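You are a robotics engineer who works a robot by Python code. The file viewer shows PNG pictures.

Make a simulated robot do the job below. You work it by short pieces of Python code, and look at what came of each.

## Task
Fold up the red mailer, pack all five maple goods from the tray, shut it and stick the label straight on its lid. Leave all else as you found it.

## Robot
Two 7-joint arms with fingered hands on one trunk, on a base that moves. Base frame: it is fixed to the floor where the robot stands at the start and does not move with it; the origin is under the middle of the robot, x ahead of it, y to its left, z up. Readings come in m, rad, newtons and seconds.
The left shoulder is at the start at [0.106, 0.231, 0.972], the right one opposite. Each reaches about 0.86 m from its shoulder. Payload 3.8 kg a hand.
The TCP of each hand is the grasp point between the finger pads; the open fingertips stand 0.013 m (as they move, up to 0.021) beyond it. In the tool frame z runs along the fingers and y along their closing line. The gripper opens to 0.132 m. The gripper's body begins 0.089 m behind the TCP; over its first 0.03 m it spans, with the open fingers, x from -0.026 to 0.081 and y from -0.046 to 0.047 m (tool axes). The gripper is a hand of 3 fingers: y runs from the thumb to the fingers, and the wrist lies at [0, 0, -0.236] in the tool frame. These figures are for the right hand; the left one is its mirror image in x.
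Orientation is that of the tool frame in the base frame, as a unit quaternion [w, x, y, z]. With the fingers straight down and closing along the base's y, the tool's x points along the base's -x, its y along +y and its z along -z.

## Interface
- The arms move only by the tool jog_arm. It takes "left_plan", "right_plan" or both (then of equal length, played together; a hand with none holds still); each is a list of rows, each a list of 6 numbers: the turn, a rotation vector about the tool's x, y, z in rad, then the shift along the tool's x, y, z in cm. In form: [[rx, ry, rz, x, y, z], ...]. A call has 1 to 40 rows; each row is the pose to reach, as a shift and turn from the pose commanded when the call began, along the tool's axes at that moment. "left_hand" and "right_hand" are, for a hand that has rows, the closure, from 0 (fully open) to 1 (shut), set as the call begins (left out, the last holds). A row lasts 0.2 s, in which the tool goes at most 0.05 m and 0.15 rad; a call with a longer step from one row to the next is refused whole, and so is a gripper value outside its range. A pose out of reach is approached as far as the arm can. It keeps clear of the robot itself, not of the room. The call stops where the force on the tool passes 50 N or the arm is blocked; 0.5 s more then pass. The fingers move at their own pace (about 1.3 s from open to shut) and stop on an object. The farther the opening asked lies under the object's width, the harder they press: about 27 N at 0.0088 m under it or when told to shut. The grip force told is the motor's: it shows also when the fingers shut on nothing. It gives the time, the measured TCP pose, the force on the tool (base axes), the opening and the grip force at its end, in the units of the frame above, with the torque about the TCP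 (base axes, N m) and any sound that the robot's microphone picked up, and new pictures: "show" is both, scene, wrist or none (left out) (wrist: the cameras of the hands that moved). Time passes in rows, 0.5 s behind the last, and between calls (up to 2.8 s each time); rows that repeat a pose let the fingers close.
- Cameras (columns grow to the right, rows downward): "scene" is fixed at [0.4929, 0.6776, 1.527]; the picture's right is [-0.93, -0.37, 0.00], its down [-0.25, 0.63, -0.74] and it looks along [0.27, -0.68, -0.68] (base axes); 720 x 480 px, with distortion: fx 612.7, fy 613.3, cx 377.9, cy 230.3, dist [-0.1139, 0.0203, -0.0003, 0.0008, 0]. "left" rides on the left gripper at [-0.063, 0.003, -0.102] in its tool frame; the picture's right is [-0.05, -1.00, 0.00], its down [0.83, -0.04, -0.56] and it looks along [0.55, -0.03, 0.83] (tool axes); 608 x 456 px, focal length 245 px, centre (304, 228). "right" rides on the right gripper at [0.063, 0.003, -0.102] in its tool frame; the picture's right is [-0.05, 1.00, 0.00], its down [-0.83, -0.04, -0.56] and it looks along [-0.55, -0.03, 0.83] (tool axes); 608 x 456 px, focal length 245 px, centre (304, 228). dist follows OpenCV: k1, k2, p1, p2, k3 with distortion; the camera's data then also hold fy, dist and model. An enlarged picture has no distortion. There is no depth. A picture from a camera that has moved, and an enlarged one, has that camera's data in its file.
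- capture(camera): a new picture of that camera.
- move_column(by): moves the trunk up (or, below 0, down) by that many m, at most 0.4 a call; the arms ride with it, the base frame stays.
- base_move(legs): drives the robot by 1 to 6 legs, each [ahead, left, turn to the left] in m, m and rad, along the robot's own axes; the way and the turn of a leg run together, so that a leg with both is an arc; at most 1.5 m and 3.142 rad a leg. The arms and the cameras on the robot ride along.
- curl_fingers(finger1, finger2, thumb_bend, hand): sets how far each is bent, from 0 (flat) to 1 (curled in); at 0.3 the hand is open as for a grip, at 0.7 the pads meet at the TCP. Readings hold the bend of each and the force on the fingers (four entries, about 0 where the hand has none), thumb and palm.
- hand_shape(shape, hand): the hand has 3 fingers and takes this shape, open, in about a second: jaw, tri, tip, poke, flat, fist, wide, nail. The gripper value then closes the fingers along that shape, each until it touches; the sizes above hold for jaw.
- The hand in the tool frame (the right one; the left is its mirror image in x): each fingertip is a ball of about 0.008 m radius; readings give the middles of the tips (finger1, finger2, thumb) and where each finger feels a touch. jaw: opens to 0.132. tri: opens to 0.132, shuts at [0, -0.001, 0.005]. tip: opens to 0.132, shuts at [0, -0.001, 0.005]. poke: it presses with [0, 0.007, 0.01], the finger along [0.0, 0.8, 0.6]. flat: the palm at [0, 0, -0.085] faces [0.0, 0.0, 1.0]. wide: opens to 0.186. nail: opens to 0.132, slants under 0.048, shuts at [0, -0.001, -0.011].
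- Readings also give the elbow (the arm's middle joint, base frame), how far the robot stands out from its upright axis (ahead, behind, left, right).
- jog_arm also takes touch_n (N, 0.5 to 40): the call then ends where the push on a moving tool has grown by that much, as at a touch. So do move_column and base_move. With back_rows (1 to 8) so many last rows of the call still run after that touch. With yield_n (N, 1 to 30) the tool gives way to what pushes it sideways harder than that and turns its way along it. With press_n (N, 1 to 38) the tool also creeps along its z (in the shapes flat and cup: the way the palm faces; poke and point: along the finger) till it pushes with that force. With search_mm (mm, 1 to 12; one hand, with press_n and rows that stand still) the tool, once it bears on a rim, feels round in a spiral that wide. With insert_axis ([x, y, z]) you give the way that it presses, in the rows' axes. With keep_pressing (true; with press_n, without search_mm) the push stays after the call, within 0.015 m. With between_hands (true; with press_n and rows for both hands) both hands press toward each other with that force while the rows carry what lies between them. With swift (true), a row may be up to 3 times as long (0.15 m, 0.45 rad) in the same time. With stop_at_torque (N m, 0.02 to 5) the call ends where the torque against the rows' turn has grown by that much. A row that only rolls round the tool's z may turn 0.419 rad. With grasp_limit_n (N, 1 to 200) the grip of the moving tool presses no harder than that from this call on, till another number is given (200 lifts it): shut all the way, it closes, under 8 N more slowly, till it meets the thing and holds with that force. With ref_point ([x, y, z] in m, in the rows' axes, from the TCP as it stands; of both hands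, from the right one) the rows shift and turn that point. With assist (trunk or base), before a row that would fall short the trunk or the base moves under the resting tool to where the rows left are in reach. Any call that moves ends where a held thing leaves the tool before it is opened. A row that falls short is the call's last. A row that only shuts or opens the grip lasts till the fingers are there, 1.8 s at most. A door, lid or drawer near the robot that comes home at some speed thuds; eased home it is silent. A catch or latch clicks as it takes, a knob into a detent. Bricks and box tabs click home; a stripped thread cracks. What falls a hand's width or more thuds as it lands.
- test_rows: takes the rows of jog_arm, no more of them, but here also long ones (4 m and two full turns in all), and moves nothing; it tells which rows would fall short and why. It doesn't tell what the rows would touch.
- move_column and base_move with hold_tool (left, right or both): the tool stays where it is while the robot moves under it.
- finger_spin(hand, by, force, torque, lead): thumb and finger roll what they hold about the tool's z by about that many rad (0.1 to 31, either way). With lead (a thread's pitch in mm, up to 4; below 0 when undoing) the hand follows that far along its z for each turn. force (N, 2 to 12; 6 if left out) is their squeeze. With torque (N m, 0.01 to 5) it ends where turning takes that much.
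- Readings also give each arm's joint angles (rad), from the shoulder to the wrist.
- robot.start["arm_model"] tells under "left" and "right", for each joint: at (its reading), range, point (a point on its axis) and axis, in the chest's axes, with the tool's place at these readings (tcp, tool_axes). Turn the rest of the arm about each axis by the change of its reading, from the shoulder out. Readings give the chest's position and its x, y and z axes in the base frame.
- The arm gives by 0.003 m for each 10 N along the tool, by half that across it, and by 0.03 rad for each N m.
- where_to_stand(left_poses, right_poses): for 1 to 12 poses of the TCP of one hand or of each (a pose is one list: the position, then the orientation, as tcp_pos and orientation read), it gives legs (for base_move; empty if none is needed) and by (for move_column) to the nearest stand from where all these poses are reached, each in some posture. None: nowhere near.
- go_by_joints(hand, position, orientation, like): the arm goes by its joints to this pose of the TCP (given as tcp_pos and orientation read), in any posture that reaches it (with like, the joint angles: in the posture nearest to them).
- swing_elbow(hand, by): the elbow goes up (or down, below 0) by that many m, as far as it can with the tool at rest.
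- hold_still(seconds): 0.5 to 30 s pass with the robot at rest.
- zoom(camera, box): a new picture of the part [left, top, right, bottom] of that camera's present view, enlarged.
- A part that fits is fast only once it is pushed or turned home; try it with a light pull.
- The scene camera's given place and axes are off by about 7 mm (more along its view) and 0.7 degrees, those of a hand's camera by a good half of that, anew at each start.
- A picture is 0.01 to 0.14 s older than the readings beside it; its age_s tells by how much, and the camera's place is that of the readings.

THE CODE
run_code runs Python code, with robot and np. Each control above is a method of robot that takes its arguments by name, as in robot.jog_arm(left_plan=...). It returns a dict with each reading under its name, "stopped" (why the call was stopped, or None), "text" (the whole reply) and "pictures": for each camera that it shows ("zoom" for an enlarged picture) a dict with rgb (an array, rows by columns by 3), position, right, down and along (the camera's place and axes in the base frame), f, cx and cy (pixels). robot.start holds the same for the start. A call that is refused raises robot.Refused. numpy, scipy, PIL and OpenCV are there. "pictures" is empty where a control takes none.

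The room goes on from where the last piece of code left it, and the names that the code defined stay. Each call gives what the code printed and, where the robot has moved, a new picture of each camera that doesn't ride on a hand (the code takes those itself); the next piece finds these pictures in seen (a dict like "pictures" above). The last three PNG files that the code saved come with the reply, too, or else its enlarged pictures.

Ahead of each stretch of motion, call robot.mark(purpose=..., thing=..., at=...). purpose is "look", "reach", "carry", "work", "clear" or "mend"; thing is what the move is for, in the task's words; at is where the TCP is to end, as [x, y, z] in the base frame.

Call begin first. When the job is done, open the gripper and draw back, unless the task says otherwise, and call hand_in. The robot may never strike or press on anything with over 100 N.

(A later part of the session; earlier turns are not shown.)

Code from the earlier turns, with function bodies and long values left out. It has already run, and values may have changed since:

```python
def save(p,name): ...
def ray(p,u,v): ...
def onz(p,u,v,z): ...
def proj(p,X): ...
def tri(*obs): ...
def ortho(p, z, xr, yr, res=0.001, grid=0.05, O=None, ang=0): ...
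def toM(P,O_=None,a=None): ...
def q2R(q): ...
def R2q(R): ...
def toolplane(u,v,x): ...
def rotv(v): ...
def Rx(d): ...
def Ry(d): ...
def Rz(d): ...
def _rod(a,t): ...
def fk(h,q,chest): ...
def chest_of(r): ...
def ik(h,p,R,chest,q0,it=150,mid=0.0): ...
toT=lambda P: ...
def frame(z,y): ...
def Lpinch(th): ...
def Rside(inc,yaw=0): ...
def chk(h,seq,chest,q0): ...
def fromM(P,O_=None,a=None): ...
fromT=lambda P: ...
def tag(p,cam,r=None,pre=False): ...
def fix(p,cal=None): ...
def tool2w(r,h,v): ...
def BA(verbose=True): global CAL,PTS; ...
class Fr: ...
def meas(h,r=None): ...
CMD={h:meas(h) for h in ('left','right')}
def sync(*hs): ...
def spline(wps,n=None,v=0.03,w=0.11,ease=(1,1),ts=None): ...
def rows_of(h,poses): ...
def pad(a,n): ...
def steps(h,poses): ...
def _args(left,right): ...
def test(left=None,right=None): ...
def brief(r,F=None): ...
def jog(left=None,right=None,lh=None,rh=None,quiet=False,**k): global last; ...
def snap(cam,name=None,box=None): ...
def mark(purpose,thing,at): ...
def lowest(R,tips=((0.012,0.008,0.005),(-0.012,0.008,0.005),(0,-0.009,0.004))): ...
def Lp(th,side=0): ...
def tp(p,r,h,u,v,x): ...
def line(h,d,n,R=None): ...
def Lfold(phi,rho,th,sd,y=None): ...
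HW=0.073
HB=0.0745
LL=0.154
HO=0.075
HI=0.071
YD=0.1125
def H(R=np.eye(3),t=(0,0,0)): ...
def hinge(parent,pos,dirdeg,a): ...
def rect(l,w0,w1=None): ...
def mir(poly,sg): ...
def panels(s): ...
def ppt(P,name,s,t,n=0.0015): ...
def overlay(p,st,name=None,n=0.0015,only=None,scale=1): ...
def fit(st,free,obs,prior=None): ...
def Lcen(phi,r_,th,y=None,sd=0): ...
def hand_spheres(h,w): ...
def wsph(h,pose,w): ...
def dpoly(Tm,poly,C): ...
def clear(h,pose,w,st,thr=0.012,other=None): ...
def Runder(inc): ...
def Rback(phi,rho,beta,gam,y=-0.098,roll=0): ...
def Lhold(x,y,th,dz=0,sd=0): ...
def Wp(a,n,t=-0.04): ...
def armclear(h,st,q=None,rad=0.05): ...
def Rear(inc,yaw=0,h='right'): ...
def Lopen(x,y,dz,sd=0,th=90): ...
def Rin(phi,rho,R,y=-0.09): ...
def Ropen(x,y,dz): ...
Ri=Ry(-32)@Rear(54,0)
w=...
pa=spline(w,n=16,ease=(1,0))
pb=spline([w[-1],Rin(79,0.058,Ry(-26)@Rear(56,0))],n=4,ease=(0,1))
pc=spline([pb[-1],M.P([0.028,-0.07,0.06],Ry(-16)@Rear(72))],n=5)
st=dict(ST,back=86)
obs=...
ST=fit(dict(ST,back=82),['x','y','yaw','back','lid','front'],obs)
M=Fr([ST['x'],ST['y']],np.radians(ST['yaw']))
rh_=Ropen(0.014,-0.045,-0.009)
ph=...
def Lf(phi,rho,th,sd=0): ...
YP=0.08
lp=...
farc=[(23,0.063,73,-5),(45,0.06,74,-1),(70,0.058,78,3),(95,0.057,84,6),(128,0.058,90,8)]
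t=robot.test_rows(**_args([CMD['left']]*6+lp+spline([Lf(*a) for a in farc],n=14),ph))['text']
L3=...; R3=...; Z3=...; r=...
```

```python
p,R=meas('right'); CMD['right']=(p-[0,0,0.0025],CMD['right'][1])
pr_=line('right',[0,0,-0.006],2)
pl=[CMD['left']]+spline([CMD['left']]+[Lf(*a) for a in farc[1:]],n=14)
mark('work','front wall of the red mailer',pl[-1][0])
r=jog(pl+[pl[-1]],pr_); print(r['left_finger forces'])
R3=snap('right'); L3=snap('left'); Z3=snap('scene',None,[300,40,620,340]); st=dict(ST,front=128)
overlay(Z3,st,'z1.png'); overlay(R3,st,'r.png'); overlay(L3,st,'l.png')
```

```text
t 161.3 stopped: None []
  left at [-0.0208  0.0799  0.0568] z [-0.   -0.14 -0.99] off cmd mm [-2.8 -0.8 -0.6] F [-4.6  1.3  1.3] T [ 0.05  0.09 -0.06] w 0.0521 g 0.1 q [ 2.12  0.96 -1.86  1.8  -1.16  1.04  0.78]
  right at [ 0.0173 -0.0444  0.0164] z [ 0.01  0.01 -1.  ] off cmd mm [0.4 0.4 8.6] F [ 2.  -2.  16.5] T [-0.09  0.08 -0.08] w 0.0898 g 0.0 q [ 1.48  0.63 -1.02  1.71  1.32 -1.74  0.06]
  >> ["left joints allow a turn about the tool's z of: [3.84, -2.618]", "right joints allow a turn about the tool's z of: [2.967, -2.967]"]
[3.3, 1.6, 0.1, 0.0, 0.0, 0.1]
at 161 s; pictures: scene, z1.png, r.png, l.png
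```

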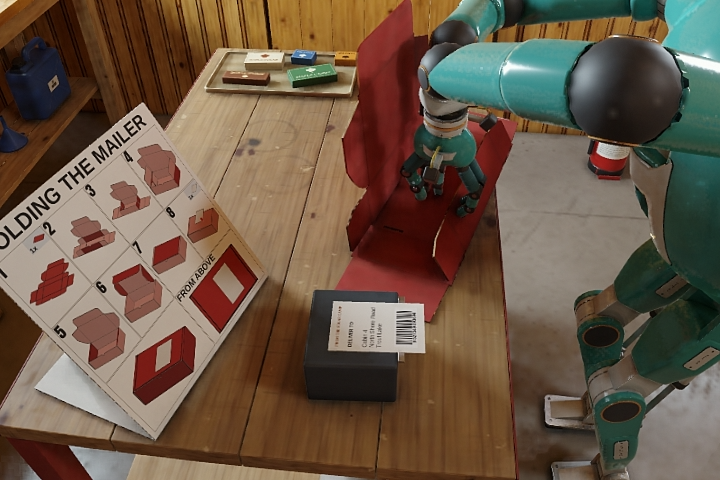

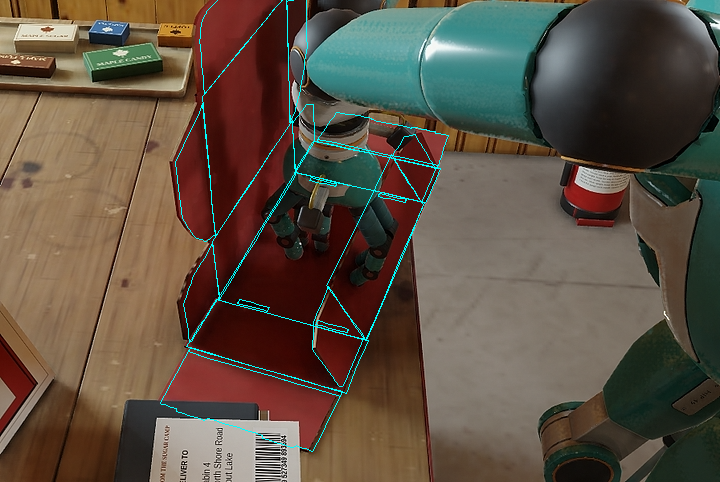

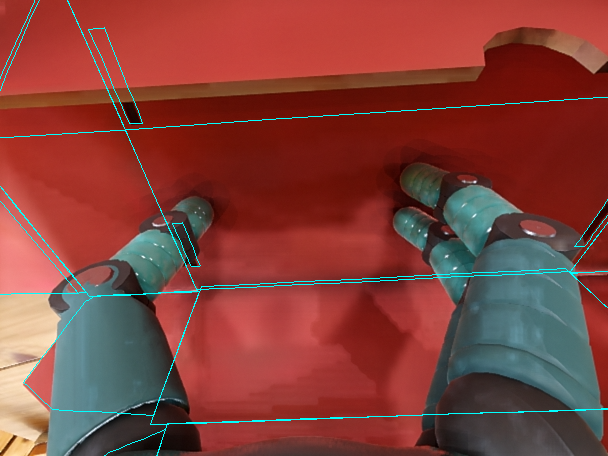

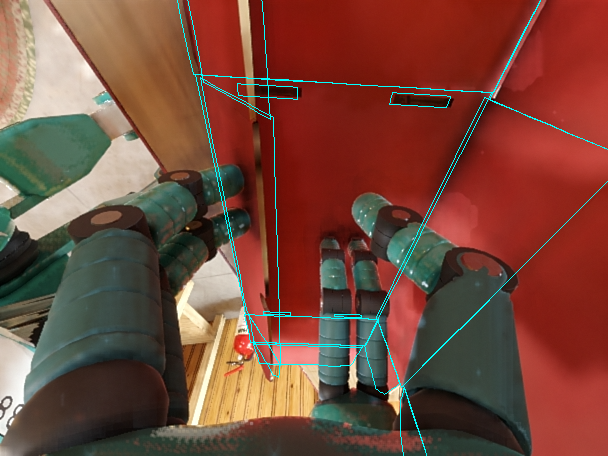

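```python
YP=0.08
def Le(sd,yaw=0,th=90): return Rz(yaw)@Lp(th,sd)
def eartip(name,psi,r_,hgt,st):
    s=dict(st); s[name]=psi; Tm=panels(s)[name][0]; t=hgt*(-1 if name in('eFR','eBL') else 1)
    return (Tm@np.array([r_,t,-0.0095,1]))[:3]
TF2=np.array([0.012,0.0338,0.005]); TTH=np.array([0,-0.035,0.0036])
def at_tip(pt,R,tip): Rw=M.R@R; return (pt-Rw@tip,Rw)
st=dict(ST,front=85)
pre=at_tip(eartip('eFL',-14,0.052,0.047,st),Le(22),TF2)
pl=[Lf(131,0.058,90,8)]+spline([Lf(131,0.058,90,8),Lf(105,0.057,86,8),Lf(80,0.055,84,10),Lfold(72,0.054,84,14,0.11),pre],n=12)
print([ (M.inv(x[0]),clear('left',x,0.053,st,other=(CMD['right'],0.09))) for x in pl[-5:]])
t=robot.test_rows(**_args(pl,None))['text']; print(t.split('\n')[0])
if 'short' not in t:
    mark('reach','front left ear of the red mailer',pre[0])
    r=jog(pl)
    R3=snap('right'); L3=snap('left'); Z3=snap('scene',None,[300,40,620,340])
    overlay(Z3,st,'z1.png'); overlay(R3,st,'r.png'); overlay(L3,st,'l.png')
```

```text
[(array([-0.0722,  0.1383,  0.0535]), []), (array([-0.0722,  0.1537,  0.0511]), []), (array([-0.072 ,  0.1671,  0.049 ]), []), (array([-0.0717,  0.1765,  0.0474]), []), (array([-0.0715,  0.1817,  0.0466]), [])]
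every row is in reach
t 165.1 stopped: None []
  left at [-0.0719  0.1815  0.0465] z [ 0.   -0.37 -0.93] off cmd mm [-0.4 -0.1 -0.1] F [-1.  -0.6  0.1] T [-0.01  0.02  0.  ] w 0.0525 g 0.0 q [ 2.    1.37 -1.86  1.87 -0.98  1.    0.33]
  right at [ 0.0158 -0.0428  0.0166] z [ 0.01  0.01 -1.  ] off cmd mm [-1.1  2.1  8.8] F [ 2.1  1.2 19. ] T [-0.24  0.09  0.02] w 0.0886 g 0.2 q [ 1.5   0.64 -1.    1.73  1.33 -1.74  0.07]
  >> ["left joints allow a turn about the tool's z of: [3.491, -2.967]"]
at 165 s; pictures: scene, z1.png, r.png, l.png
```

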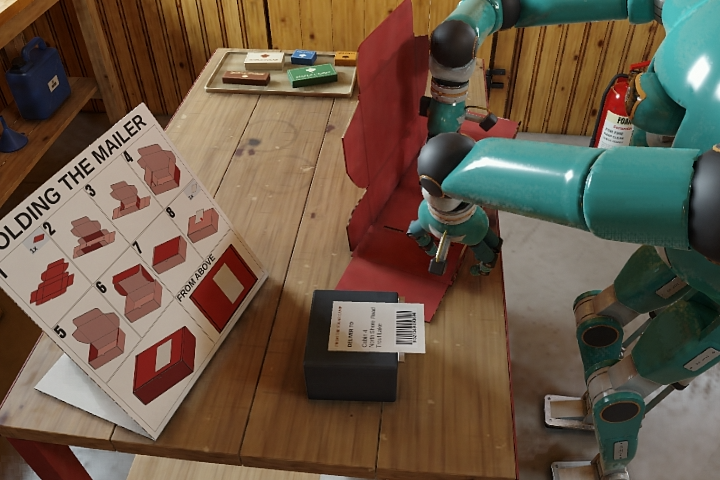

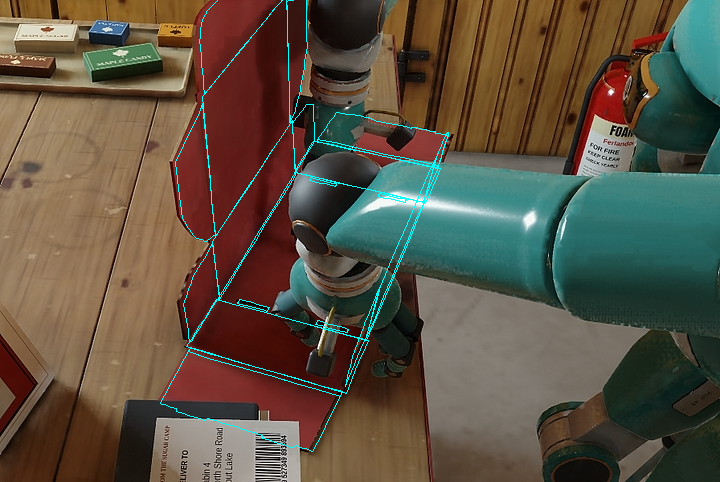

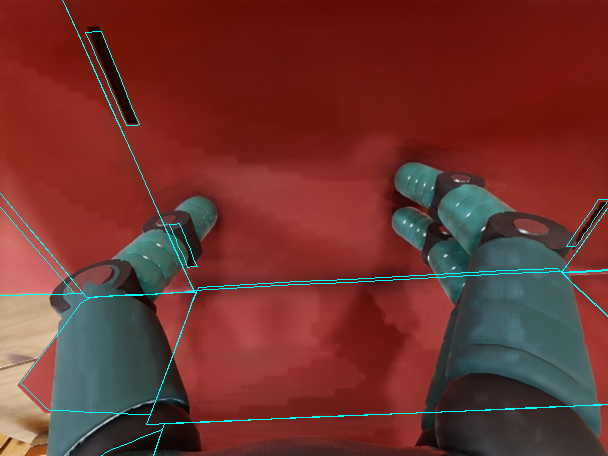

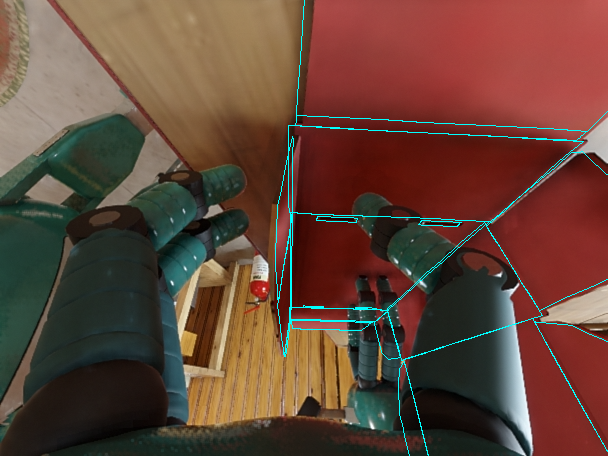

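```python
ST=fit(dict(ST,front=83),['front'],[(L3,274,206,'eFL',0.0755,0.055,0),(L3,284,356,'front',HW,0.1218,0),(Z3,452,136,'eFR',0.0755,-0.055,0)])
ST['front']=83.0
def sweepL_front(st,pmax=124):
    return [at_tip(eartip('eFL',ps,r_,0.047,st),Le(sd,yw),TF2) for ps,r_,sd,yw in [(0,0.052,22,0),(30,0.052,24,-3),(60,0.052,26,-6),(90,0.052,28,-9),(pmax,0.052,29,-12)]]
sw=sweepL_front(dict(ST,front=85))
for x,ps in zip(sw,(0,30,60,90,124)): print(ps,M.inv(x[0]),clear('left',x,0.053,dict(ST,front=85,eFL=ps),other=(CMD['right'],0.09)))
st2=dict(ST,eFL=84)
swb=[at_tip(eartip('eBL',ps,r_,0.038,ST),Le(sd,yw),TTH) for ps,r_,sd,yw in [(-14,0.056,34,0),(0,0.055,34,-3),(30,0.054,34,-10),(60,0.053,34,-18),(90,0.052,34,-26),(124,0.052,34,-32)]]
for x,ps in zip(swb,(0,0,30,60,90,124)): print(ps,M.inv(x[0]),clear('left',x,0.053,dict(st2,eBL=ps),other=(CMD['right'],0.09)))
out=[sw[-1],sw[-2],M.P([0.012,0.19,0.042],Le(32,-6)),M.P([0.04,0.226,0.04],Le(33,-2)),M.P([0.066,0.215,0.04],Le(34,0)),swb[0]]
po=spline(out,n=14)
for x in po[2:]: print(M.inv(x[0]),clear('left',x,0.053,st2))
test(spline([CMD['left']]+sw,n=11)+po+spline(swb,n=11))
```

```text
{'front': 84.8} res mm [-0.2  0.1 -1.3  0.9 -2.6 -4.1]
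0 [-0.0593  0.1855  0.0476] [('eFL', 'f2_tip', 1)]
30 [-0.0315  0.1815  0.0496] [('eFL', 'f2_tip', 1)]
60 [-0.0085  0.1641  0.0511] [('eFL', 'f2_tip', 1)]
90 [0.0036 0.1375 0.0516] [('eFL', 'f2_tip', 0)]
124 [0.0004 0.1049 0.0511] [('eFL', 'f2_tip', 0)]
0 [0.0712 0.1746 0.0398] []
0 [0.0582 0.1793 0.0412] [('eBL', 'th_tip', 0)]
30 [0.0308 0.1801 0.0443] [('eBL', 'th_tip', -1)]
60 [0.01   0.168  0.0467] [('eBL', 'th_tip', -1)]
90 [0.0013 0.1472 0.0479] [('eBL', 'th_tip', 0)]
124 [0.0068 0.1196 0.0475] [('eFL', 'f2_tip', -8), ('back', 'th_m', 10), ('eBL', 'th_m', -7), ('lid', 'th_m', 8), ('dL', 'body', 2)]
[0.0038 0.1387 0.0516] [('eFL', 'f2_tip', -4)]
[0.0058 0.1562 0.0493] []
[0.0083 0.1735 0.045 ] []
[0.0119 0.1896 0.042 ] [('disp', 'cam', 6)]
[0.0195 0.207  0.0409] [('disp', 'cam', 2)]
[0.0315 0.2223 0.0402] [('disp', 'cam', 1)]
[0.0458 0.2253 0.04  ] [('disp', 'cam', 0)]
[0.0639 0.2176 0.04  ] [('disp', 'cam', -1)]
[0.0684 0.2063 0.04  ] [('eBL', 'th_tip', 12), ('disp', 'cam', -1)]
[0.0703 0.193  0.0399] [('eBL', 'th_tip', 12), ('disp', 'cam', 6)]
[0.071  0.1817 0.0398] []
[0.0712 0.1746 0.0398] []
left 36 rows, max step 0.020 m 0.062 rad
every row is in reach
left fingertips at the last pose, as now bent (base frame): [[0.66, 0.013, 0.896], [0.649, -0.003, 0.909], [0.713, -0.032, 0.903]]
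at 165 s; pictures: scene
```

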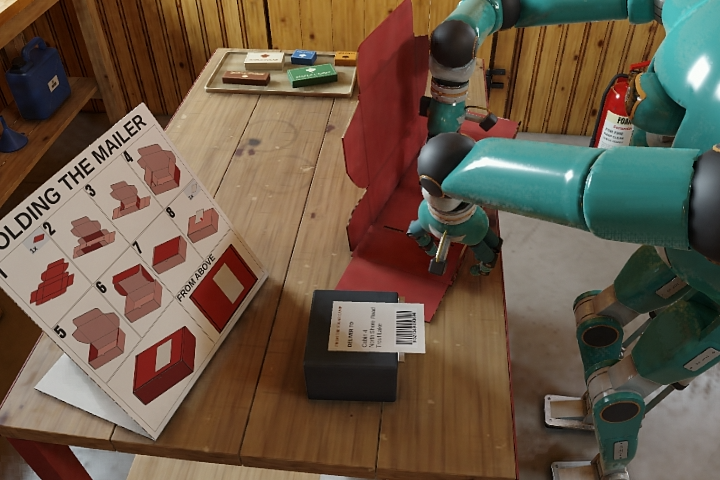

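```python
def mind(h,pose,w,st,name):
    C,r_,N=wsph(h,pose,w); Tm,poly=panels(st)[name]; d=dpoly(Tm,poly,C)-r_; return d.min(),N[d.argmin()]
def settle(h,pose,w,st,name,sgn=-1):
    # slide the pose along the panel's normal till it just touches its outer (sgn=-1) or inner face
    n=panels(st)[name][0][:3,2]*sgn; p=pose[0]+n*0.03
    for _ in range(60):
        d,_n=mind(h,(p,pose[1]),w,st,name)
        if d<1e-4: break
        p=p-n*min(d,0.004)
    return (p,pose[1])
swb=[settle('left',at_tip(eartip('eBL',ps,r_,hg,ST),Le(sd,yw),TTH),0.053,dict(st2,eBL=ps),'eBL') for ps,r_,hg,sd,yw in [(0,0.057,0.042,25,0),(30,0.057,0.043,25,-5),(60,0.057,0.044,26,-10),(90,0.057,0.046,27,-14),(123,0.057,0.048,28,-17)]]
for x,ps in zip(swb,(0,30,60,90,123)): print(ps,M.inv(x[0]),clear('left',x,0.053,dict(st2,eBL=ps),other=(CMD['right'],0.09)))
preb=(swb[0][0]+M.R@[0.012,0.002,0],swb[0][1])
po=spline([sw[-1],sw[-2],M.P([0.012,0.185,0.052],Le(25,-6)),M.P([0.04,0.22,0.054],Le(22,-2)),M.P([0.066,0.213,0.052],Le(22,0)),preb],n=14)
for x in po[2:]: print(M.inv(x[0]),clear('left',x,0.053,st2))
mark('work','front left ear of the red mailer',sw[-1][0])
pl=spline([CMD['left']]+sw,n=11)
r=jog(pl+[pl[-1]]); print(r['left_finger forces'])
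L3=snap('left'); overlay(L3,dict(ST,eFL=124),'z2.png')
mark('reach','back left ear of the red mailer',preb[0])
r=jog(po[:7])
R3=snap('right'); L3=snap('left'); Z3=snap('scene',None,[300,40,620,340])
overlay(Z3,st2,'z1.png'); overlay(L3,st2,'l.png')
```

```text
0 [0.0589 0.179  0.0455] [('eBL', 'th_tip', 0)]
30 [0.0297 0.1795 0.0496] [('eBL', 'th_tip', 0)]
60 [0.0059 0.1653 0.0533] [('eBL', 'th_tip', 0)]
90 [-0.0058  0.1403  0.0566] [('eFL', 'f2_tip', 2), ('eBL', 'th_tip', 0)]
123 [-0.0031  0.1125  0.0583] [('eFL', 'f2_d', -7), ('eBL', 'th_d', 0)]
[0.0034 0.1361 0.0516] [('eFL', 'f2_tip', -7)]
[0.0055 0.1524 0.0518] [('eFL', 'f2_tip', 9)]
[0.008  0.1687 0.0518] []
[0.0116 0.1838 0.052 ] []
[0.0184 0.1996 0.0526] []
[0.0292 0.2144 0.0536] []
[0.0418 0.22   0.054 ] []
[0.06   0.2164 0.0529] []
[0.0676 0.2092 0.0511] [('eBL', 'th_tip', 12)]
[0.0698 0.198  0.0488] [('eBL', 'th_tip', 10)]
[0.0707 0.1877 0.0468] [('eBL', 'th_tip', 12)]
[0.0709 0.181  0.0455] [('eBL', 'th_tip', 12)]
t 168.0 stopped: None []
  left at [-0.      0.1059  0.0501] z [-0.1  -0.48 -0.87] off cmd mm [-0.4  1.  -1. ] F [0.6 0.5 0.3] T [-0.01  0.02 -0.03] w 0.0518 g 0.0 q [ 1.9   1.02 -1.72  1.51 -0.8   1.13  0.09]
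  right at [ 0.0169 -0.0427  0.0161] z [ 0.01  0.01 -1.  ] off cmd mm [-0.   2.2  8.3] F [ 0.5  1.3 18. ] T [-0.35  0.04  0.04] w 0.091 g 0.0 q [ 1.49  0.63 -1.02  1.72  1.32 -1.74  0.06]
  >> ["left joints allow a turn about the tool's z of: [3.316, -3.491]"]
[0.1, 0.8, 0.2, 0.0, 0.1, 0.0]
t 170.1 stopped: None []
  left at [0.0167 0.1992 0.0516] z [-0.03 -0.4  -0.91] off cmd mm [-1.8 -0.4 -1. ] F [-0.3  0.4 -0.6] T [ 0.02  0.03 -0.02] w 0.0527 g 0.1 q [ 1.9   1.1  -1.78  1.37 -0.82  1.19  0.04]
  right at [ 0.0165 -0.0451  0.0171] z [ 0.01  0.01 -1.  ] off cmd mm [-0.4 -0.2  9.3] F [-0.6 -0.6 17.9] T [-0.23  0.04  0.06] w 0.0899 g 0.1 q [ 1.48  0.63 -1.02  1.72  1.32 -1.73  0.06]
  >> ["left joints allow a turn about the tool's z of: [3.142, -3.316]"]
at 170 s; pictures: scene, z2.png, z1.png, l.png
```

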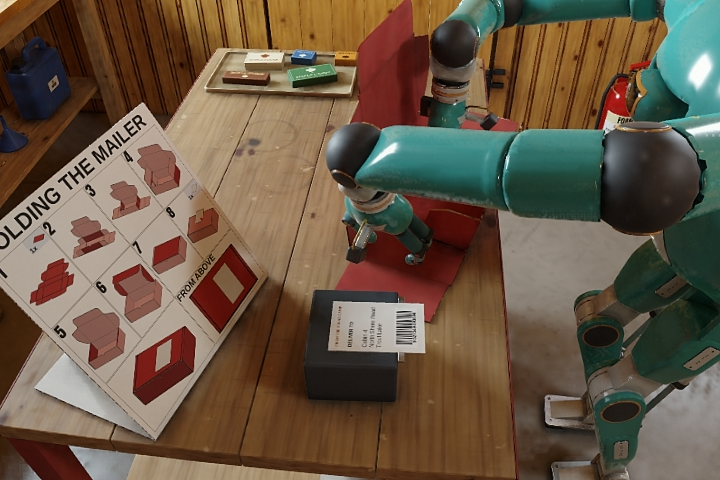

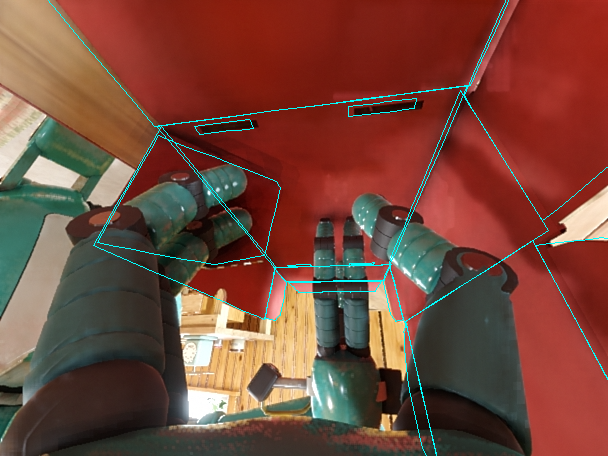

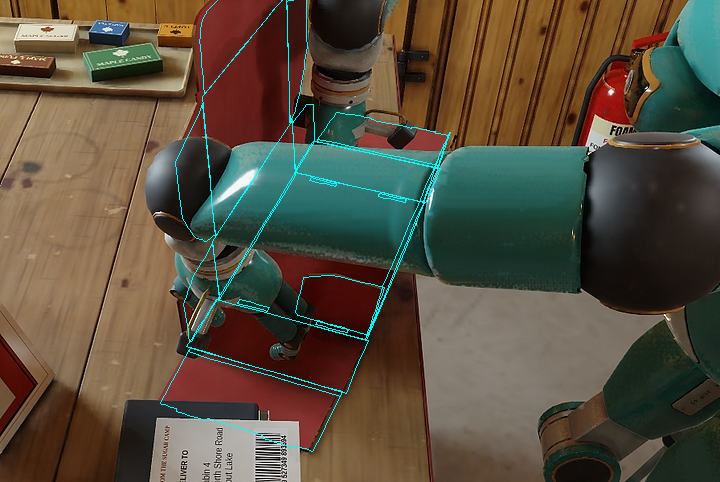

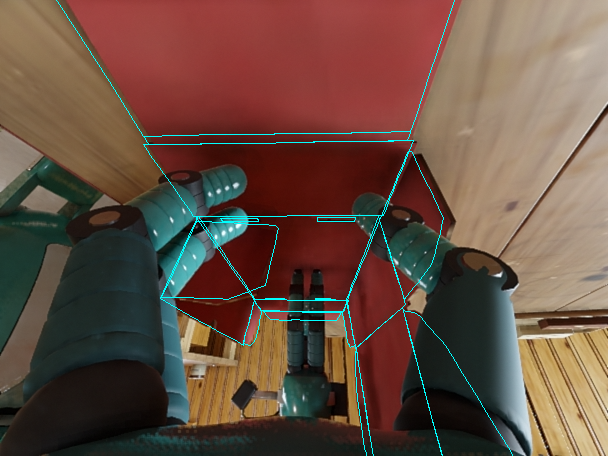

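```python
def bright(p,g=0.5):
    q=dict(p); a=np.asarray(p['rgb']).astype(float)/255; q['rgb']=(255*a**g).astype(np.uint8); return q
Zl=snap('left',None,[130,110,470,365]); Zs=snap('scene',None,[335,170,485,290])
overlay(bright(Zl),st2,'z1.png',only=['base','front','back']); save(bright(Zs),'z2.png')
```

```text
at 170 s; pictures: z1.png, z2.png
```

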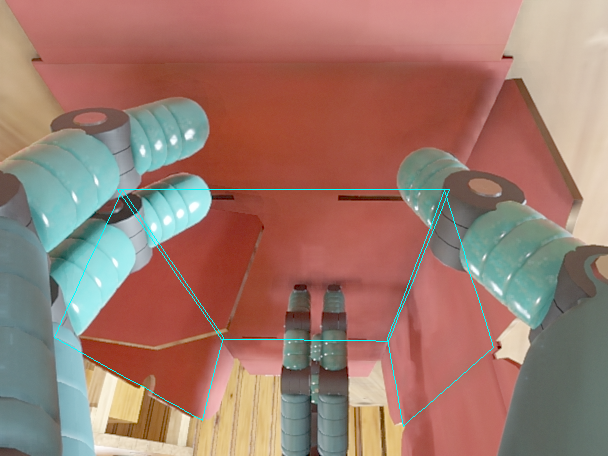

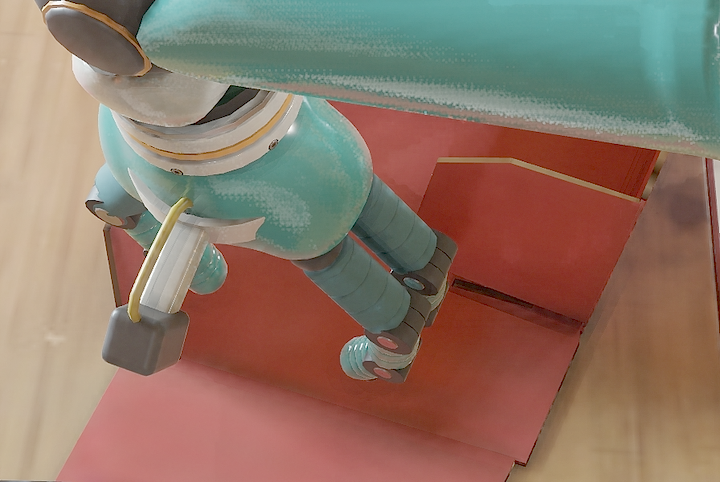

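```python
obs=[(Zl,263,229,'eFL',0.0755,0.0075,0),(Zl,228,331,'eFL',0.0755,0.055,0),(Zl,158,348,'eFL',0.0505,0.0675,0),(Zs,439,159,'eFL',0.0755,0.055,0),(Zs,514,161,'eFL',0.0505,0.0675,0),(Zs,641,202,'eFL',0,0.071,0),
(Zl,580,200,'eBL',0.0755,-0.055,0),(Zl,520,80,'eBL',0.0755,-0.0075,0),(Zl,497,350,'back',HB,0.1205,0),(Zl,339,198,'base',0.026,0.1176),(Zl,234,197,'base',-0.026,0.1176),(Zl,32,58,'oL',HO,0.0808),(Zl,513,58,'oL',HO,-0.0808),(Zl,203,420,'front',HW,0.1218),(Zl,402,424,'back',HB,-0.1205)]
st=fit(st2,['x','y','yaw','front','back','eFL','eBL'],obs)
```

```text
{'x': 0.6786, 'y': -0.1313, 'yaw': -1.0, 'front': 77.4, 'back': 85.3, 'eFL': 84.4, 'eBL': -2.0} res mm [ 0.7 -1.3  0.2 -0.7  0.  -0.1  0.3 -0.2 -0.5 -0.9  1.6 -0.8 -0.5 -1.1  0.4 -1.3 -0.1 -0.5  0.4 -0.1 -0.1  0.3 -0.2  2.3  0.3  0.1 -6.9 -0.9  0.3  2.3]
at 170 s; pictures: none, as the robot has not moved
```

```python
ST.update(x=0.678,y=-0.131,yaw=-1.0,front=77.5,back=85,eFL=84.4); M=Fr([ST['x'],ST['y']],np.radians(ST['yaw'])); st2=dict(ST)
swb=[settle('left',at_tip(eartip('eBL',ps,r_,hg,dict(ST,back=86)),Le(sd,yw),TTH),0.053,dict(st2,eBL=ps,back=86),'eBL') for ps,r_,hg,sd,yw in [(0,0.057,0.042,25,0),(30,0.057,0.043,25,-5),(60,0.057,0.044,26,-11),(90,0.057,0.046,27,-17),(123,0.058,0.047,28,-22)]]
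print([clear('left',x,0.053,dict(st2,eBL=ps)) for x,ps in zip(swb[3:],(90,123))])
preb=(swb[0][0]+M.R@[0.012,0.002,0],swb[0][1])
pa=spline([CMD['left'],M.P([0.042,0.222,0.054],Le(22,-2)),M.P([0.067,0.214,0.052],Le(22,0)),preb],n=7,ease=(1,0))
print([clear('left',x,0.053,st2) for x in pa])
pb=spline([preb]+swb,n=11,ease=(0,1))
mark('work','back left ear of the red mailer',swb[-1][0])
r=jog(pa+pb+[pb[-1]]); print(r['left_finger forces'])
L3=snap('left'); overlay(bright(L3),dict(ST,eBL=123),'z2.png')
upL=M.P([-0.003,0.15,0.105],Le(12,-8))
pc=spline([swb[-1],swb[-2],M.P([-0.006,0.165,0.07],Le(22,-12)),upL],n=8)
mark('clear','back left ear of the red mailer',upL[0])
r=jog(pc)
L3=snap('left'); Zs=snap('scene',None,[320,150,500,300]); st=dict(ST,eBL=84); overlay(bright(L3),st,'l.png'); overlay(bright(Zs),st,'z1.png')
```

```text
[[('eFL', 'f2_tip', 5), ('eBL', 'th_tip', 0)], [('eFL', 'f2_d', -9), ('eBL', 'th_d', 1)]]
[[], [], [], [], [], [('eBL', 'th_tip', 10)], [('eBL', 'th_tip', 11), ('dL', 'box', 11)]]
t 174.3 stopped: None []
  left at [-0.0066  0.1158  0.0547] z [-0.17 -0.43 -0.88] off cmd mm [-1.  -0.3 -0.8] F [-0.7  1.4  0.4] T [-0.06 -0.03  0.  ] w 0.0526 g 0.0 q [ 1.9   0.99 -1.71  1.44 -0.81  1.25 -0.07]
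  right at [ 0.0154 -0.0445  0.0171] z [ 0.    0.01 -1.  ] off cmd mm [-0.6 -0.4  9.3] F [-0.2 -1.8 18. ] T [-0.27  0.08  0.05] w 0.0889 g 0.0 q [ 1.48  0.63 -1.02  1.72  1.32 -1.73  0.06]
  >> ["left joints allow a turn about the tool's z of: [3.142, -3.491]"]
[0.0, 0.6, 0.1, 0.0, 1.2, 0.0]
t 176.4 stopped: None []
  left at [-0.0032  0.1481  0.1042] z [-0.03 -0.21 -0.98] off cmd mm [-0.2 -1.9 -0.8] F [ 0.3  0.1 -1. ] T [0.03 0.01 0.02] w 0.0527 g 0.0 q [ 2.14  1.09 -1.83  1.62 -0.98  1.2   0.34]
  right at [ 0.0154 -0.0444  0.0172] z [ 0.    0.01 -1.  ] off cmd mm [-0.6 -0.3  9.4] F [ 0.8 -1.6 18.5] T [-0.23  0.09  0.02] w 0.0891 g 0.1 q [ 1.49  0.64 -1.01  1.72  1.32 -1.74  0.06]
  >> ["left joints allow a turn about the tool's z of: [3.491, -2.967]"]
at 176 s; pictures: scene, z2.png, l.png, z1.png
```

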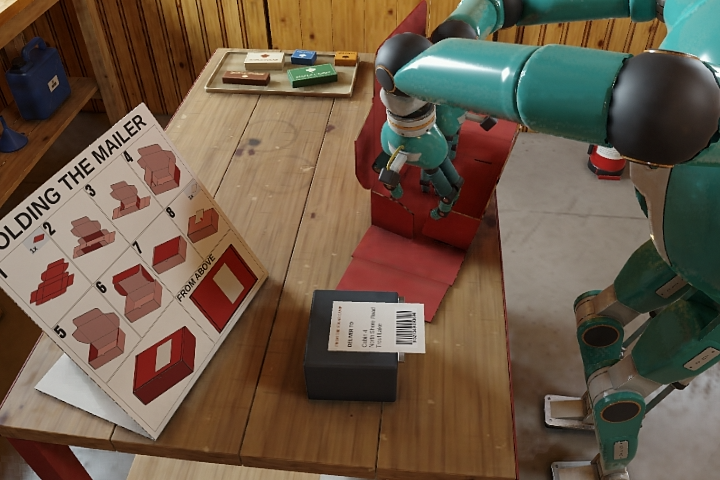

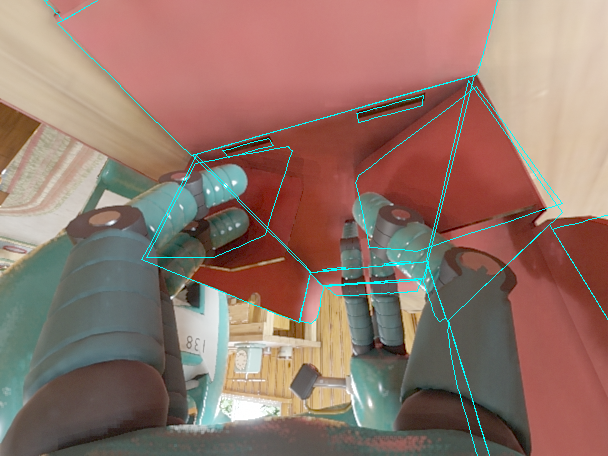

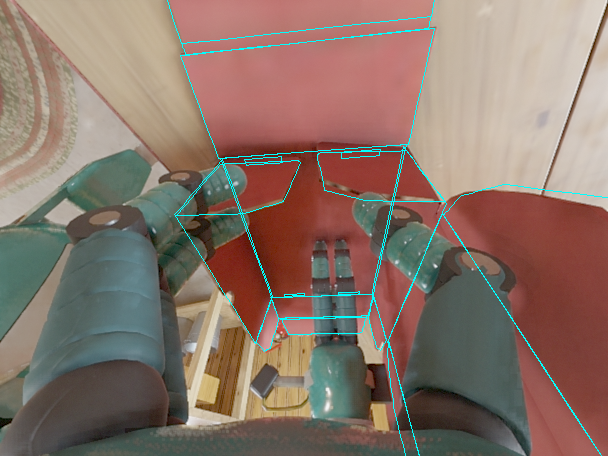

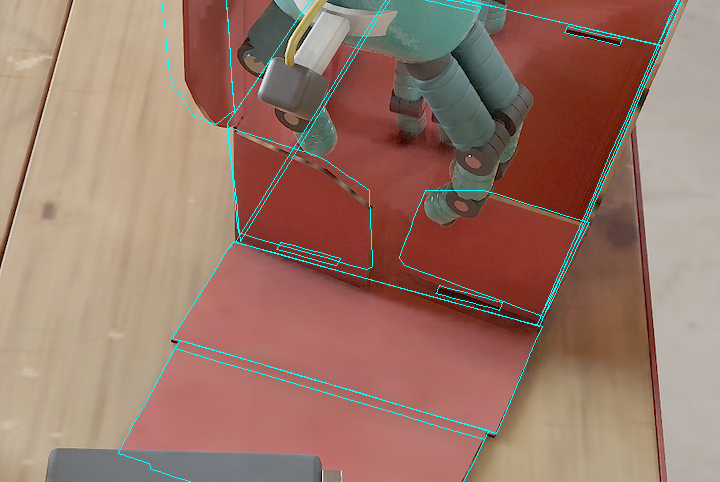

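```python
R3=snap('right')
obs=[(Zs,370,207,'eBL',0.0755,-0.055,0),(Zs,323,169,'eBL',0.0505,-0.0675,0),(Zs,492,193,'eFL',0.0505,0.0675,0),(Zs,586,223,'eFL',0,0.071,0),(Zs,437,291,'base',-0.026,0.1176),(Zs,498,308,'base',-0.0583,0.1176),(Zs,566,31,'base',-0.026,-0.1176),(Zs,621,42,'base',-0.0583,-0.1176),(Zs,172,339,'oL',HO,-0.0808),(Zs,496,433,'oL',HO,0.0808),(Zs,228,127,'back',HB,0.1205,0),
(L3,324,181,'eBL',0.0755,-0.055,0),(L3,437,201,'back',HB,0.1205,0),(L3,286,199,'eFL',0.0755,0.055,0),(L3,181,56,'oL',HO,0.0808),(L3,437,28,'oL',HO,-0.0808)]
ST=fit(dict(ST,eBL=82,back=90),['x','y','yaw','front','back','eFL','eBL'],obs); M=Fr([ST['x'],ST['y']],np.radians(ST['yaw']))
WR=0.075; TY=WR/2+0.008; RF1=np.array([0.012,TY,0.005]); RF2=np.array([-0.012,TY,0.005]); RFm=np.array([0,TY,0.005])
def Rr(inc,lean=0,yaw=0): return Rz(yaw)@Ry(lean)@Rside(inc)
sb=dict(ST,back=88)
swRB=[settle('right',at_tip(eartip('eBR',ps,r_,0.044,sb),Rr(inc,ln,yw),tip),WR,dict(sb,eBR=ps),'eBR') for ps,r_,inc,ln,yw,tip in [(0,0.057,73,0,0,RF1),(30,0.056,73,0,0,RF1),(60,0.055,73,-3,0,RF1),(90,0.054,73,-6,0,RFm),(124,0.053,73,-8,-5,RF2)]]
lhold=Lopen(-0.006,0.062,-0.008)
for x,ps in zip(swRB,(0,30,60,90,124)): print(ps,M.inv(x[0]),clear('right',x,WR,dict(ST,eBR=ps),other=(lhold,0.09)))
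preR=(swRB[0][0]+M.R@[0.014,-0.002,0],swRB[0][1])
pr_=spline([meas('right'),M.P([0.012,-0.06,0.055],Rr(88)),M.P([0.02,-0.18,0.065],Rr(80)),M.P([0.06,-0.262,0.05],Rr(74)),M.P([0.108,-0.258,0.042],Rr(73)),preR],n=20)
for x in pr_[::2]+pr_[-3:]: print(M.inv(x[0]),clear('right',x,WR,ST))
pl=[CMD['left']]*4+spline([CMD['left'],M.P([-0.006,0.085,0.098],Le(4,-2)),Lopen(-0.006,0.063,0.05),Lopen(-0.006,0.062,0.003)],n=12,ease=(1,0))+[Lopen(-0.006,0.062,-0.003),lhold]
for x,y in zip(pl[3::2],pr_[3::2]): print(M.inv(x[0]),clear('left',x,0.09,ST,other=(y,WR)))
test(pl,pr_+spline([preR]+swRB,n=12))
```

```text
{'x': 0.6784, 'y': -0.1307, 'yaw': -1.0, 'front': 78.0, 'back': 88.4, 'eFL': 84.7, 'eBL': 81.1} res mm [-0.2 -0.7  0.3 -0.2 -5.5 -0.4  0.1  0.8 -0.2 -0.7  0.8 -0.6 -0.4 -0.6 -0.4  0.4 -0.2 -0.4 -0.4  0.2  2.1 -1.2 -2.2 -0.7  4.   2.  -0.7  0.2 -0.2 -1.  -0.9
 -0.3]
0 [ 0.1048 -0.2225  0.0365] [('eBR', 'f1_d', 0), ('table', 'th_tip', 11)]
30 [ 0.0755 -0.22    0.0376] [('eBR', 'f1_d', 0), ('iR', 'th_tip', 9), ('table', 'th_tip', 12)]
60 [ 0.0522 -0.204   0.039 ] [('eBR', 'f1_d', 0), ('dR', 'f2_m', 10), ('iR', 'th_tip', 10)]
90 [ 0.028  -0.1774  0.0389] [('eBR', 'f2_d', 0), ('iR', 'th_tip', 10)]
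124 [ 0.017  -0.143   0.0371] [('eBR', 'f2_d', 0), ('oR', 'th_tip', 9), ('table', 'th_tip', 12)]
[ 0.0142 -0.0465  0.0255] [('base', 'th_tip', 9)]
[ 0.0121 -0.0561  0.0516] []
[ 0.0128 -0.0827  0.0596] []
[ 0.0154 -0.1268  0.0635] []
[ 0.0192 -0.1725  0.065 ] []
[ 0.0286 -0.2171  0.0618] []
[ 0.0492 -0.2566  0.0534] []
[ 0.0831 -0.2609  0.0462] []
[ 0.1118 -0.2545  0.0407] []
[ 0.1183 -0.232   0.0374] [('table', 'th_tip', 12)]
[ 0.1163 -0.2431  0.0388] []
[ 0.1183 -0.232   0.0374] [('table', 'th_tip', 12)]
[ 0.1188 -0.2245  0.0365] [('table', 'th_tip', 11)]
[-0.0035  0.1497  0.105 ] []
[-0.0044  0.1313  0.1046] []
[-0.0056  0.1036  0.1019] []
[-0.006   0.0819  0.0966] []
[-0.006   0.0645  0.073 ] []
[-0.006   0.0623  0.0471] []
[-0.006   0.062   0.0188] [('base', 'f1_tip', 3), ('table', 'f1_tip', 6)]
[-0.006   0.062   0.0078] [('base', 'f1_tip', -8), ('front', 'f1_d', 10), ('table', 'f1_tip', -5)]
left 18 rows, max step 0.016 m 0.036 rad
right 32 rows, max step 0.025 m 0.033 rad
every row is in reach
left fingertips at the last pose, as now bent (base frame): [[0.639, -0.056, 0.862], [0.638, -0.08, 0.862], [0.708, -0.069, 0.863]]
right fingertips at the last pose, as now bent (base frame): [[0.683, -0.222, 0.908], [0.707, -0.224, 0.911], [0.689, -0.325, 0.878]]
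at 176 s; pictures: scene
```

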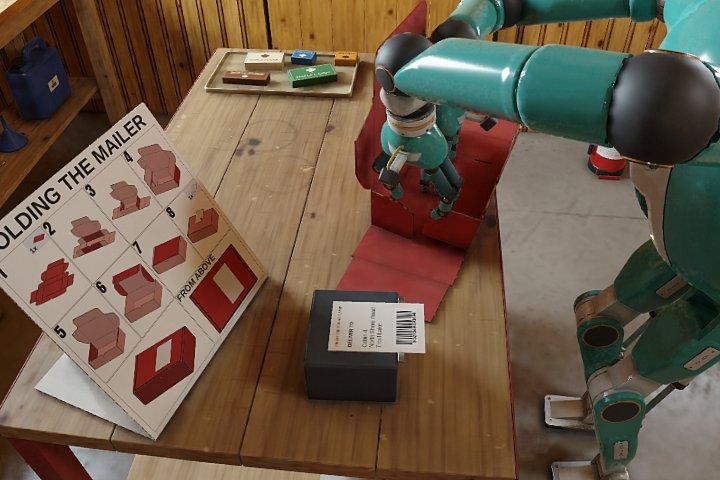

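```python
mark('reach','back right ear of the red mailer',preR[0])
r=jog(None,pr_[:3],quiet=True)
r=jog(pl[2:]+[pl[-1]],pr_[3:],lh=0.32,rh=1-WR/0.132)
print(r['left_finger forces'],r['right_fingertips'])
R3=snap('right'); L3=snap('left'); overlay(bright(R3,0.7),ST,'r.png'); overlay(bright(L3,0.6),ST,'l.png')
```

```text
>> ["right joints allow a turn about the tool's z of: [2.967, -2.967]"]
t 182.5 stopped: None []
  left at [-0.0057  0.062   0.016 ] z [-0.01 -0.   -1.  ] off cmd mm [0.3 0.  8.2] F [-1.   2.2 22.3] T [ 0.04  0.39 -0.02] w 0.0899 g 0.0 q [ 2.17  0.76 -1.97  1.71 -1.21  1.01  0.88]
  right at [ 0.1184 -0.2242  0.0368] z [ 0.    0.31 -0.95] off cmd mm [-0.3  0.3  0.3] F [ 0.5  0.1 -0.5] T [-0.02 -0.01  0.  ] w 0.0757 g 0.0 q [ 1.16  1.24 -0.73  1.8   1.58 -1.4  -0.5 ]
  >> ["left joints allow a turn about the tool's z of: [3.84, -2.443]", "right joints allow a turn about the tool's z of: [3.491, -2.443]"]
[7.0, 7.5, 0.1, 0.0, 7.5, 0.0] [[0.0125, 0.0451, 0.0052], [-0.0117, 0.0448, 0.0046], [0.0003, -0.0469, 0.0033]]
at 183 s; pictures: scene, r.png, l.png
```

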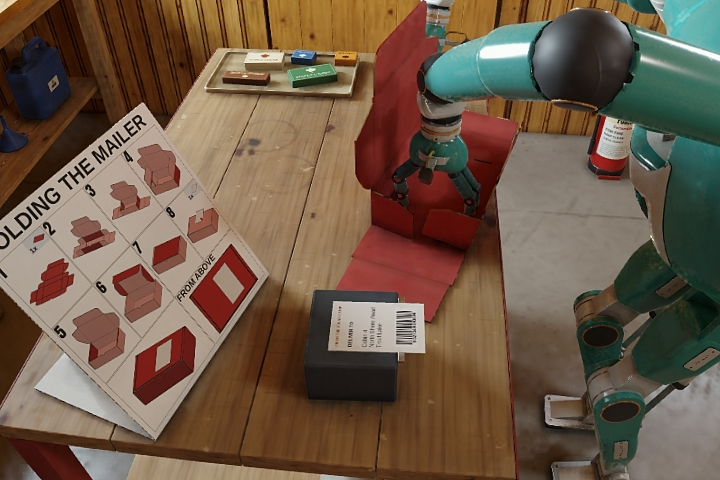

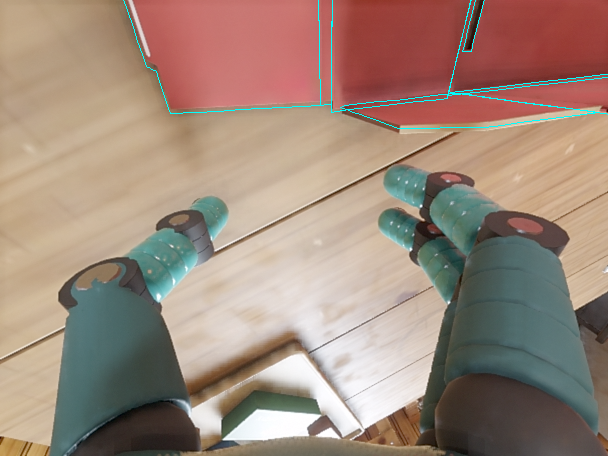

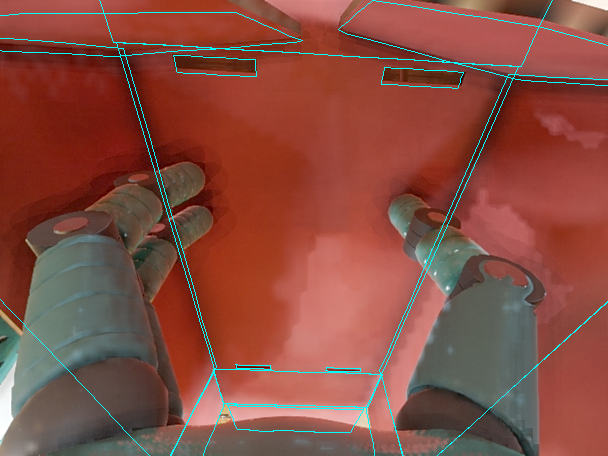

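```python
sb=dict(ST,back=87)
swRB=[settle('right',at_tip(eartip('eBR',ps,r_,0.046,sb),Rr(inc,ln,yw),tip),WR,dict(sb,eBR=ps),'eBR') for ps,r_,inc,ln,yw,tip in [(0,0.057,73,0,0,RF1),(30,0.056,73,0,0,RF1),(60,0.055,73,-3,0,RF1),(90,0.054,73,-6,0,RFm),(125,0.053,73,-8,-5,RF2)]]
s2=dict(ST,eBR=84); sf=dict(s2,front=86)
swRF=[settle('right',at_tip(eartip('eFR',ps,r_,0.046,sf),Rr(inc,ln,yw),tip),WR,dict(sf,eFR=ps),'eFR') for ps,r_,inc,ln,yw,tip in [(0,0.055,72,14,0,RF2),(30,0.055,72,13,0,RF2),(60,0.055,72,11,0,RF2),(90,0.054,73,9,0,RFm),(125,0.053,73,8,5,RF1)]]
preF=(swRF[0][0]+M.R@[-0.02,0,0],swRF[0][1])
pa=spline([CMD['right']]+swRB,n=12)
pb=spline([swRB[-1],swRB[-2],M.P([0.01,-0.225,0.044],Rr(73,0)),M.P([-0.06,-0.268,0.046],Rr(72,12)),M.P([-0.118,-0.262,0.044],Rr(72,15)),preF],n=19)
for x in pb[4:]: print(M.inv(x[0]),clear('right',x,WR,s2,thr=0.01))
for x,ps in zip(swRF,(0,30,60,90,125)): print(ps,M.inv(x[0]),clear('right',x,WR,dict(sf,eFR=ps),other=(lhold,0.09),thr=0.008))
t=robot.test_rows(**_args(None,pa+pb+swRF))['text']; print(t.split('\n')[0])
if 'short' not in t:
    mark('work','back right ear of the red mailer',swRB[-1][0])
    r=jog(None,pa+[pa[-1]]); print(r['right_finger forces'])
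    R3=snap('right'); overlay(bright(R3,0.7),dict(ST,eBR=125),'z1.png')
    mark('reach','front right ear of the red mailer',preF[0])
    r=jog(None,pb)
    R3=snap('right'); L3=snap('left'); overlay(bright(R3,0.7),s2,'r.png'); overlay(bright(L3,0.6),s2,'l.png')
```

```text
[ 0.0229 -0.2026  0.043 ] []
[ 0.0144 -0.2186  0.0437] []
[ 0.0049 -0.2313  0.0443] []
[-0.0079 -0.2437  0.0449] []
[-0.0233 -0.255   0.0454] []
[-0.0401 -0.2636  0.0458] []
[-0.0569 -0.2678  0.046 ] []
[-0.0748 -0.2678  0.0458] []
[-0.0948 -0.2664  0.0453] []
[-0.1119 -0.2638  0.0445] []
[-0.1217 -0.2592  0.0436] []
[-0.1279 -0.2485  0.0425] []
[-0.1317 -0.2365  0.0414] []
[-0.1335 -0.2267  0.0406] []
[-0.1341 -0.2203  0.04  ] []
0 [-0.1141 -0.2203  0.04  ] [('eFR', 'f2_d', 0)]
30 [-0.0833 -0.2212  0.0419] [('eFR', 'f2_d', 0)]
60 [-0.0556 -0.2047  0.0434] [('eFR', 'f2_d', 0)]
90 [-0.0302 -0.1773  0.0427] [('eFR', 'f1_d', 0)]
125 [-0.0194 -0.1417  0.0407] [('eFR', 'f1_d', 0)]
every row is in reach
t 185.6 stopped: None []
  left at [-0.0057  0.0621  0.0161] z [-0.01 -0.   -1.  ] off cmd mm [0.3 0.1 8.3] F [-0.1  2.3 21.5] T [-0.01  0.56 -0.17] w 0.09 g 0.1 q [ 2.17  0.75 -1.98  1.7  -1.21  1.01  0.88]
  right at [ 0.0166 -0.1417  0.0427] z [ 0.16  0.29 -0.94] off cmd mm [-1.9  0.1  2.8] F [-0.7 -1.3 -0.5] T [0.05 0.01 0.03] w 0.0752 g 0.1 q [ 1.22  1.1  -0.82  2.23  1.25 -1.46  0.13]
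  >> ["right joints allow a turn about the tool's z of: [3.142, -3.142]"]
[0.1, 1.0, 0.0, 0.0, 0.0, 0.1]
t 190.5 stopped: None []
  left at [-0.0057  0.0609  0.0162] z [-0.01  0.   -1.  ] off cmd mm [ 0.3 -1.1  8.4] F [-3.4  3.1 21.7] T [-0.02  0.47 -0.13] w 0.0889 g 0.1 q [ 2.17  0.75 -1.98  1.71 -1.21  1.01  0.89]
  right at [-0.1347 -0.2227  0.0411] z [-0.23  0.32 -0.92] off cmd mm [-0.6 -2.4  1.1] F [ 0.1 -0.2 -0.5] T [ 0.   -0.04  0.  ] w 0.0758 g 0.0 q [ 0.61  0.76 -0.09  2.51  1.54 -2.    0.1 ]
  >> ["right joints allow a turn about the tool's z of: [0.0, -2.967]"]
at 190 s; pictures: scene, z1.png, r.png, l.png
```

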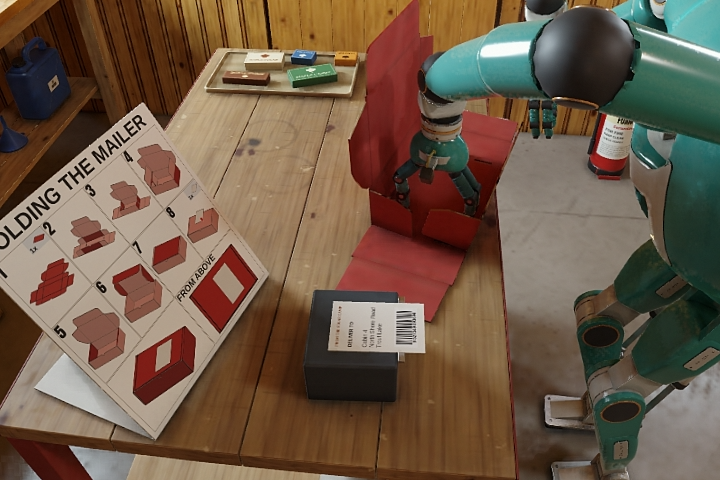

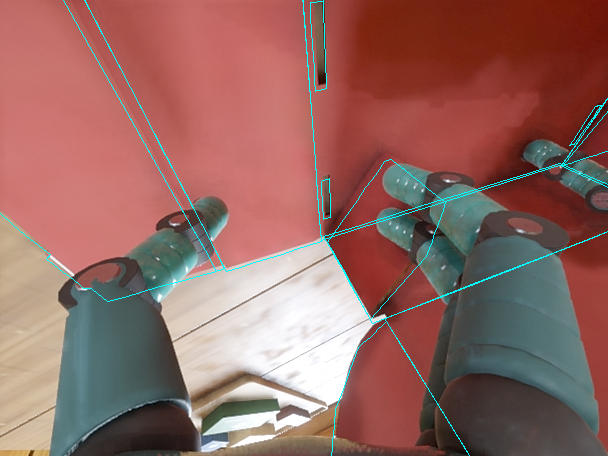

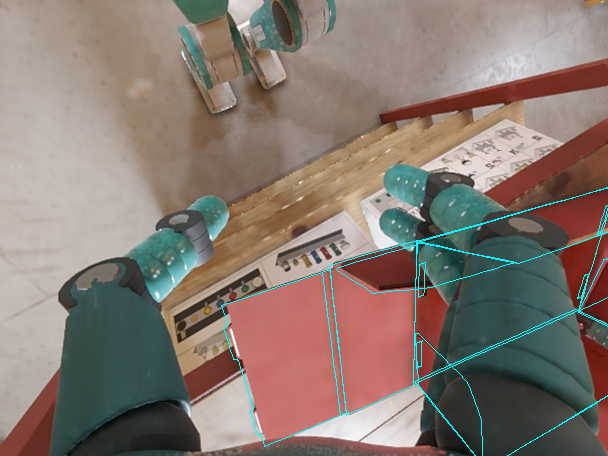

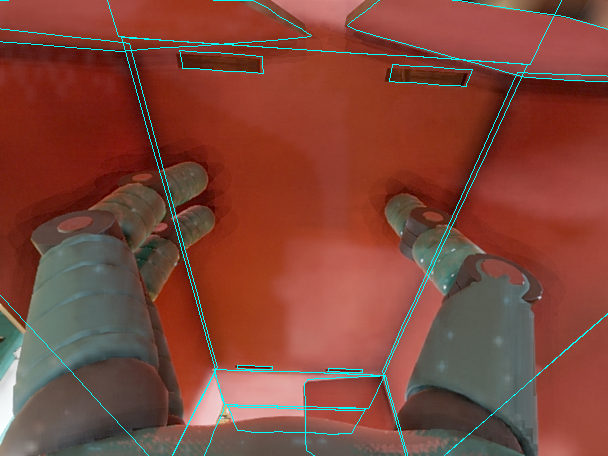

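```python
ST['eBR']=84
pa=spline([CMD['right']]+swRF,n=12)
outR=M.P([-0.04,-0.235,0.05],Rr(68,6))
pb=spline([swRF[-1],swRF[-2],outR],n=7)
t=robot.test_rows(**_args(None,pa+pb))['text']; print(t.split('\n')[0])
if 'short' not in t:
    mark('work','front right ear of the red mailer',swRF[-1][0])
    r=jog(None,pa+[pa[-1]]); print(r['right_finger forces'])
    R3=snap('right'); overlay(bright(R3,0.7),dict(ST,eFR=125,front=86),'z1.png')
    mark('reach','right side wall of the red mailer',M.p([-0.058,-0.28,-0.06]))
    r=jog(None,pb); s2=dict(ST,eFR=84,front=82)
    R3=snap('right'); L3=snap('left'); overlay(bright(R3,0.7),s2,'r.png'); overlay(bright(L3,0.6),s2,'l.png')
```

```text
every row is in reach
t 193.5 stopped: None []
  left at [-0.006   0.0614  0.0166] z [-0.  0. -1.] off cmd mm [-0.  -0.6  8.8] F [-0.4  2.6 22.3] T [ 0.01  0.4  -0.06] w 0.0901 g 0.1 q [ 2.17  0.75 -1.98  1.71 -1.22  1.01  0.89]
  right at [-0.0235 -0.1422  0.0423] z [-0.16  0.3  -0.94] off cmd mm [-4.1 -0.6  1.6] F [ 0.8 -0.8 -0.1] T [0.07 0.01 0.  ] w 0.0756 g 0.1 q [ 1.05  0.92 -0.55  2.1   1.49 -1.69 -0.12]
  >> ["right joints allow a turn about the tool's z of: [3.142, -2.793]"]
[0.9, 0.1, 0.1, 0.0, 0.0, 0.0]
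t 195.4 stopped: None []
  left at [-0.0037  0.0612  0.0167] z [-0.01  0.   -1.  ] off cmd mm [ 2.3 -0.8  8.9] F [ 0.9  2.  19.9] T [ 0.02  0.57 -0.04] w 0.0908 g 0.2 q [ 2.17  0.75 -1.98  1.7  -1.21  1.01  0.89]
  right at [-0.0406 -0.2366  0.0495] z [-0.1   0.39 -0.92] off cmd mm [-0.6 -1.6 -0.5] F [ 0.8  0.6 -0.2] T [-0.    0.01  0.  ] w 0.0757 g 0.0 q [ 0.66  1.23 -0.22  2.33  1.6  -1.52 -0.2 ]
  >> ["right joints allow a turn about the tool's z of: [3.142, -2.793]"]
at 195 s; pictures: scene, z1.png, r.png, l.png
```

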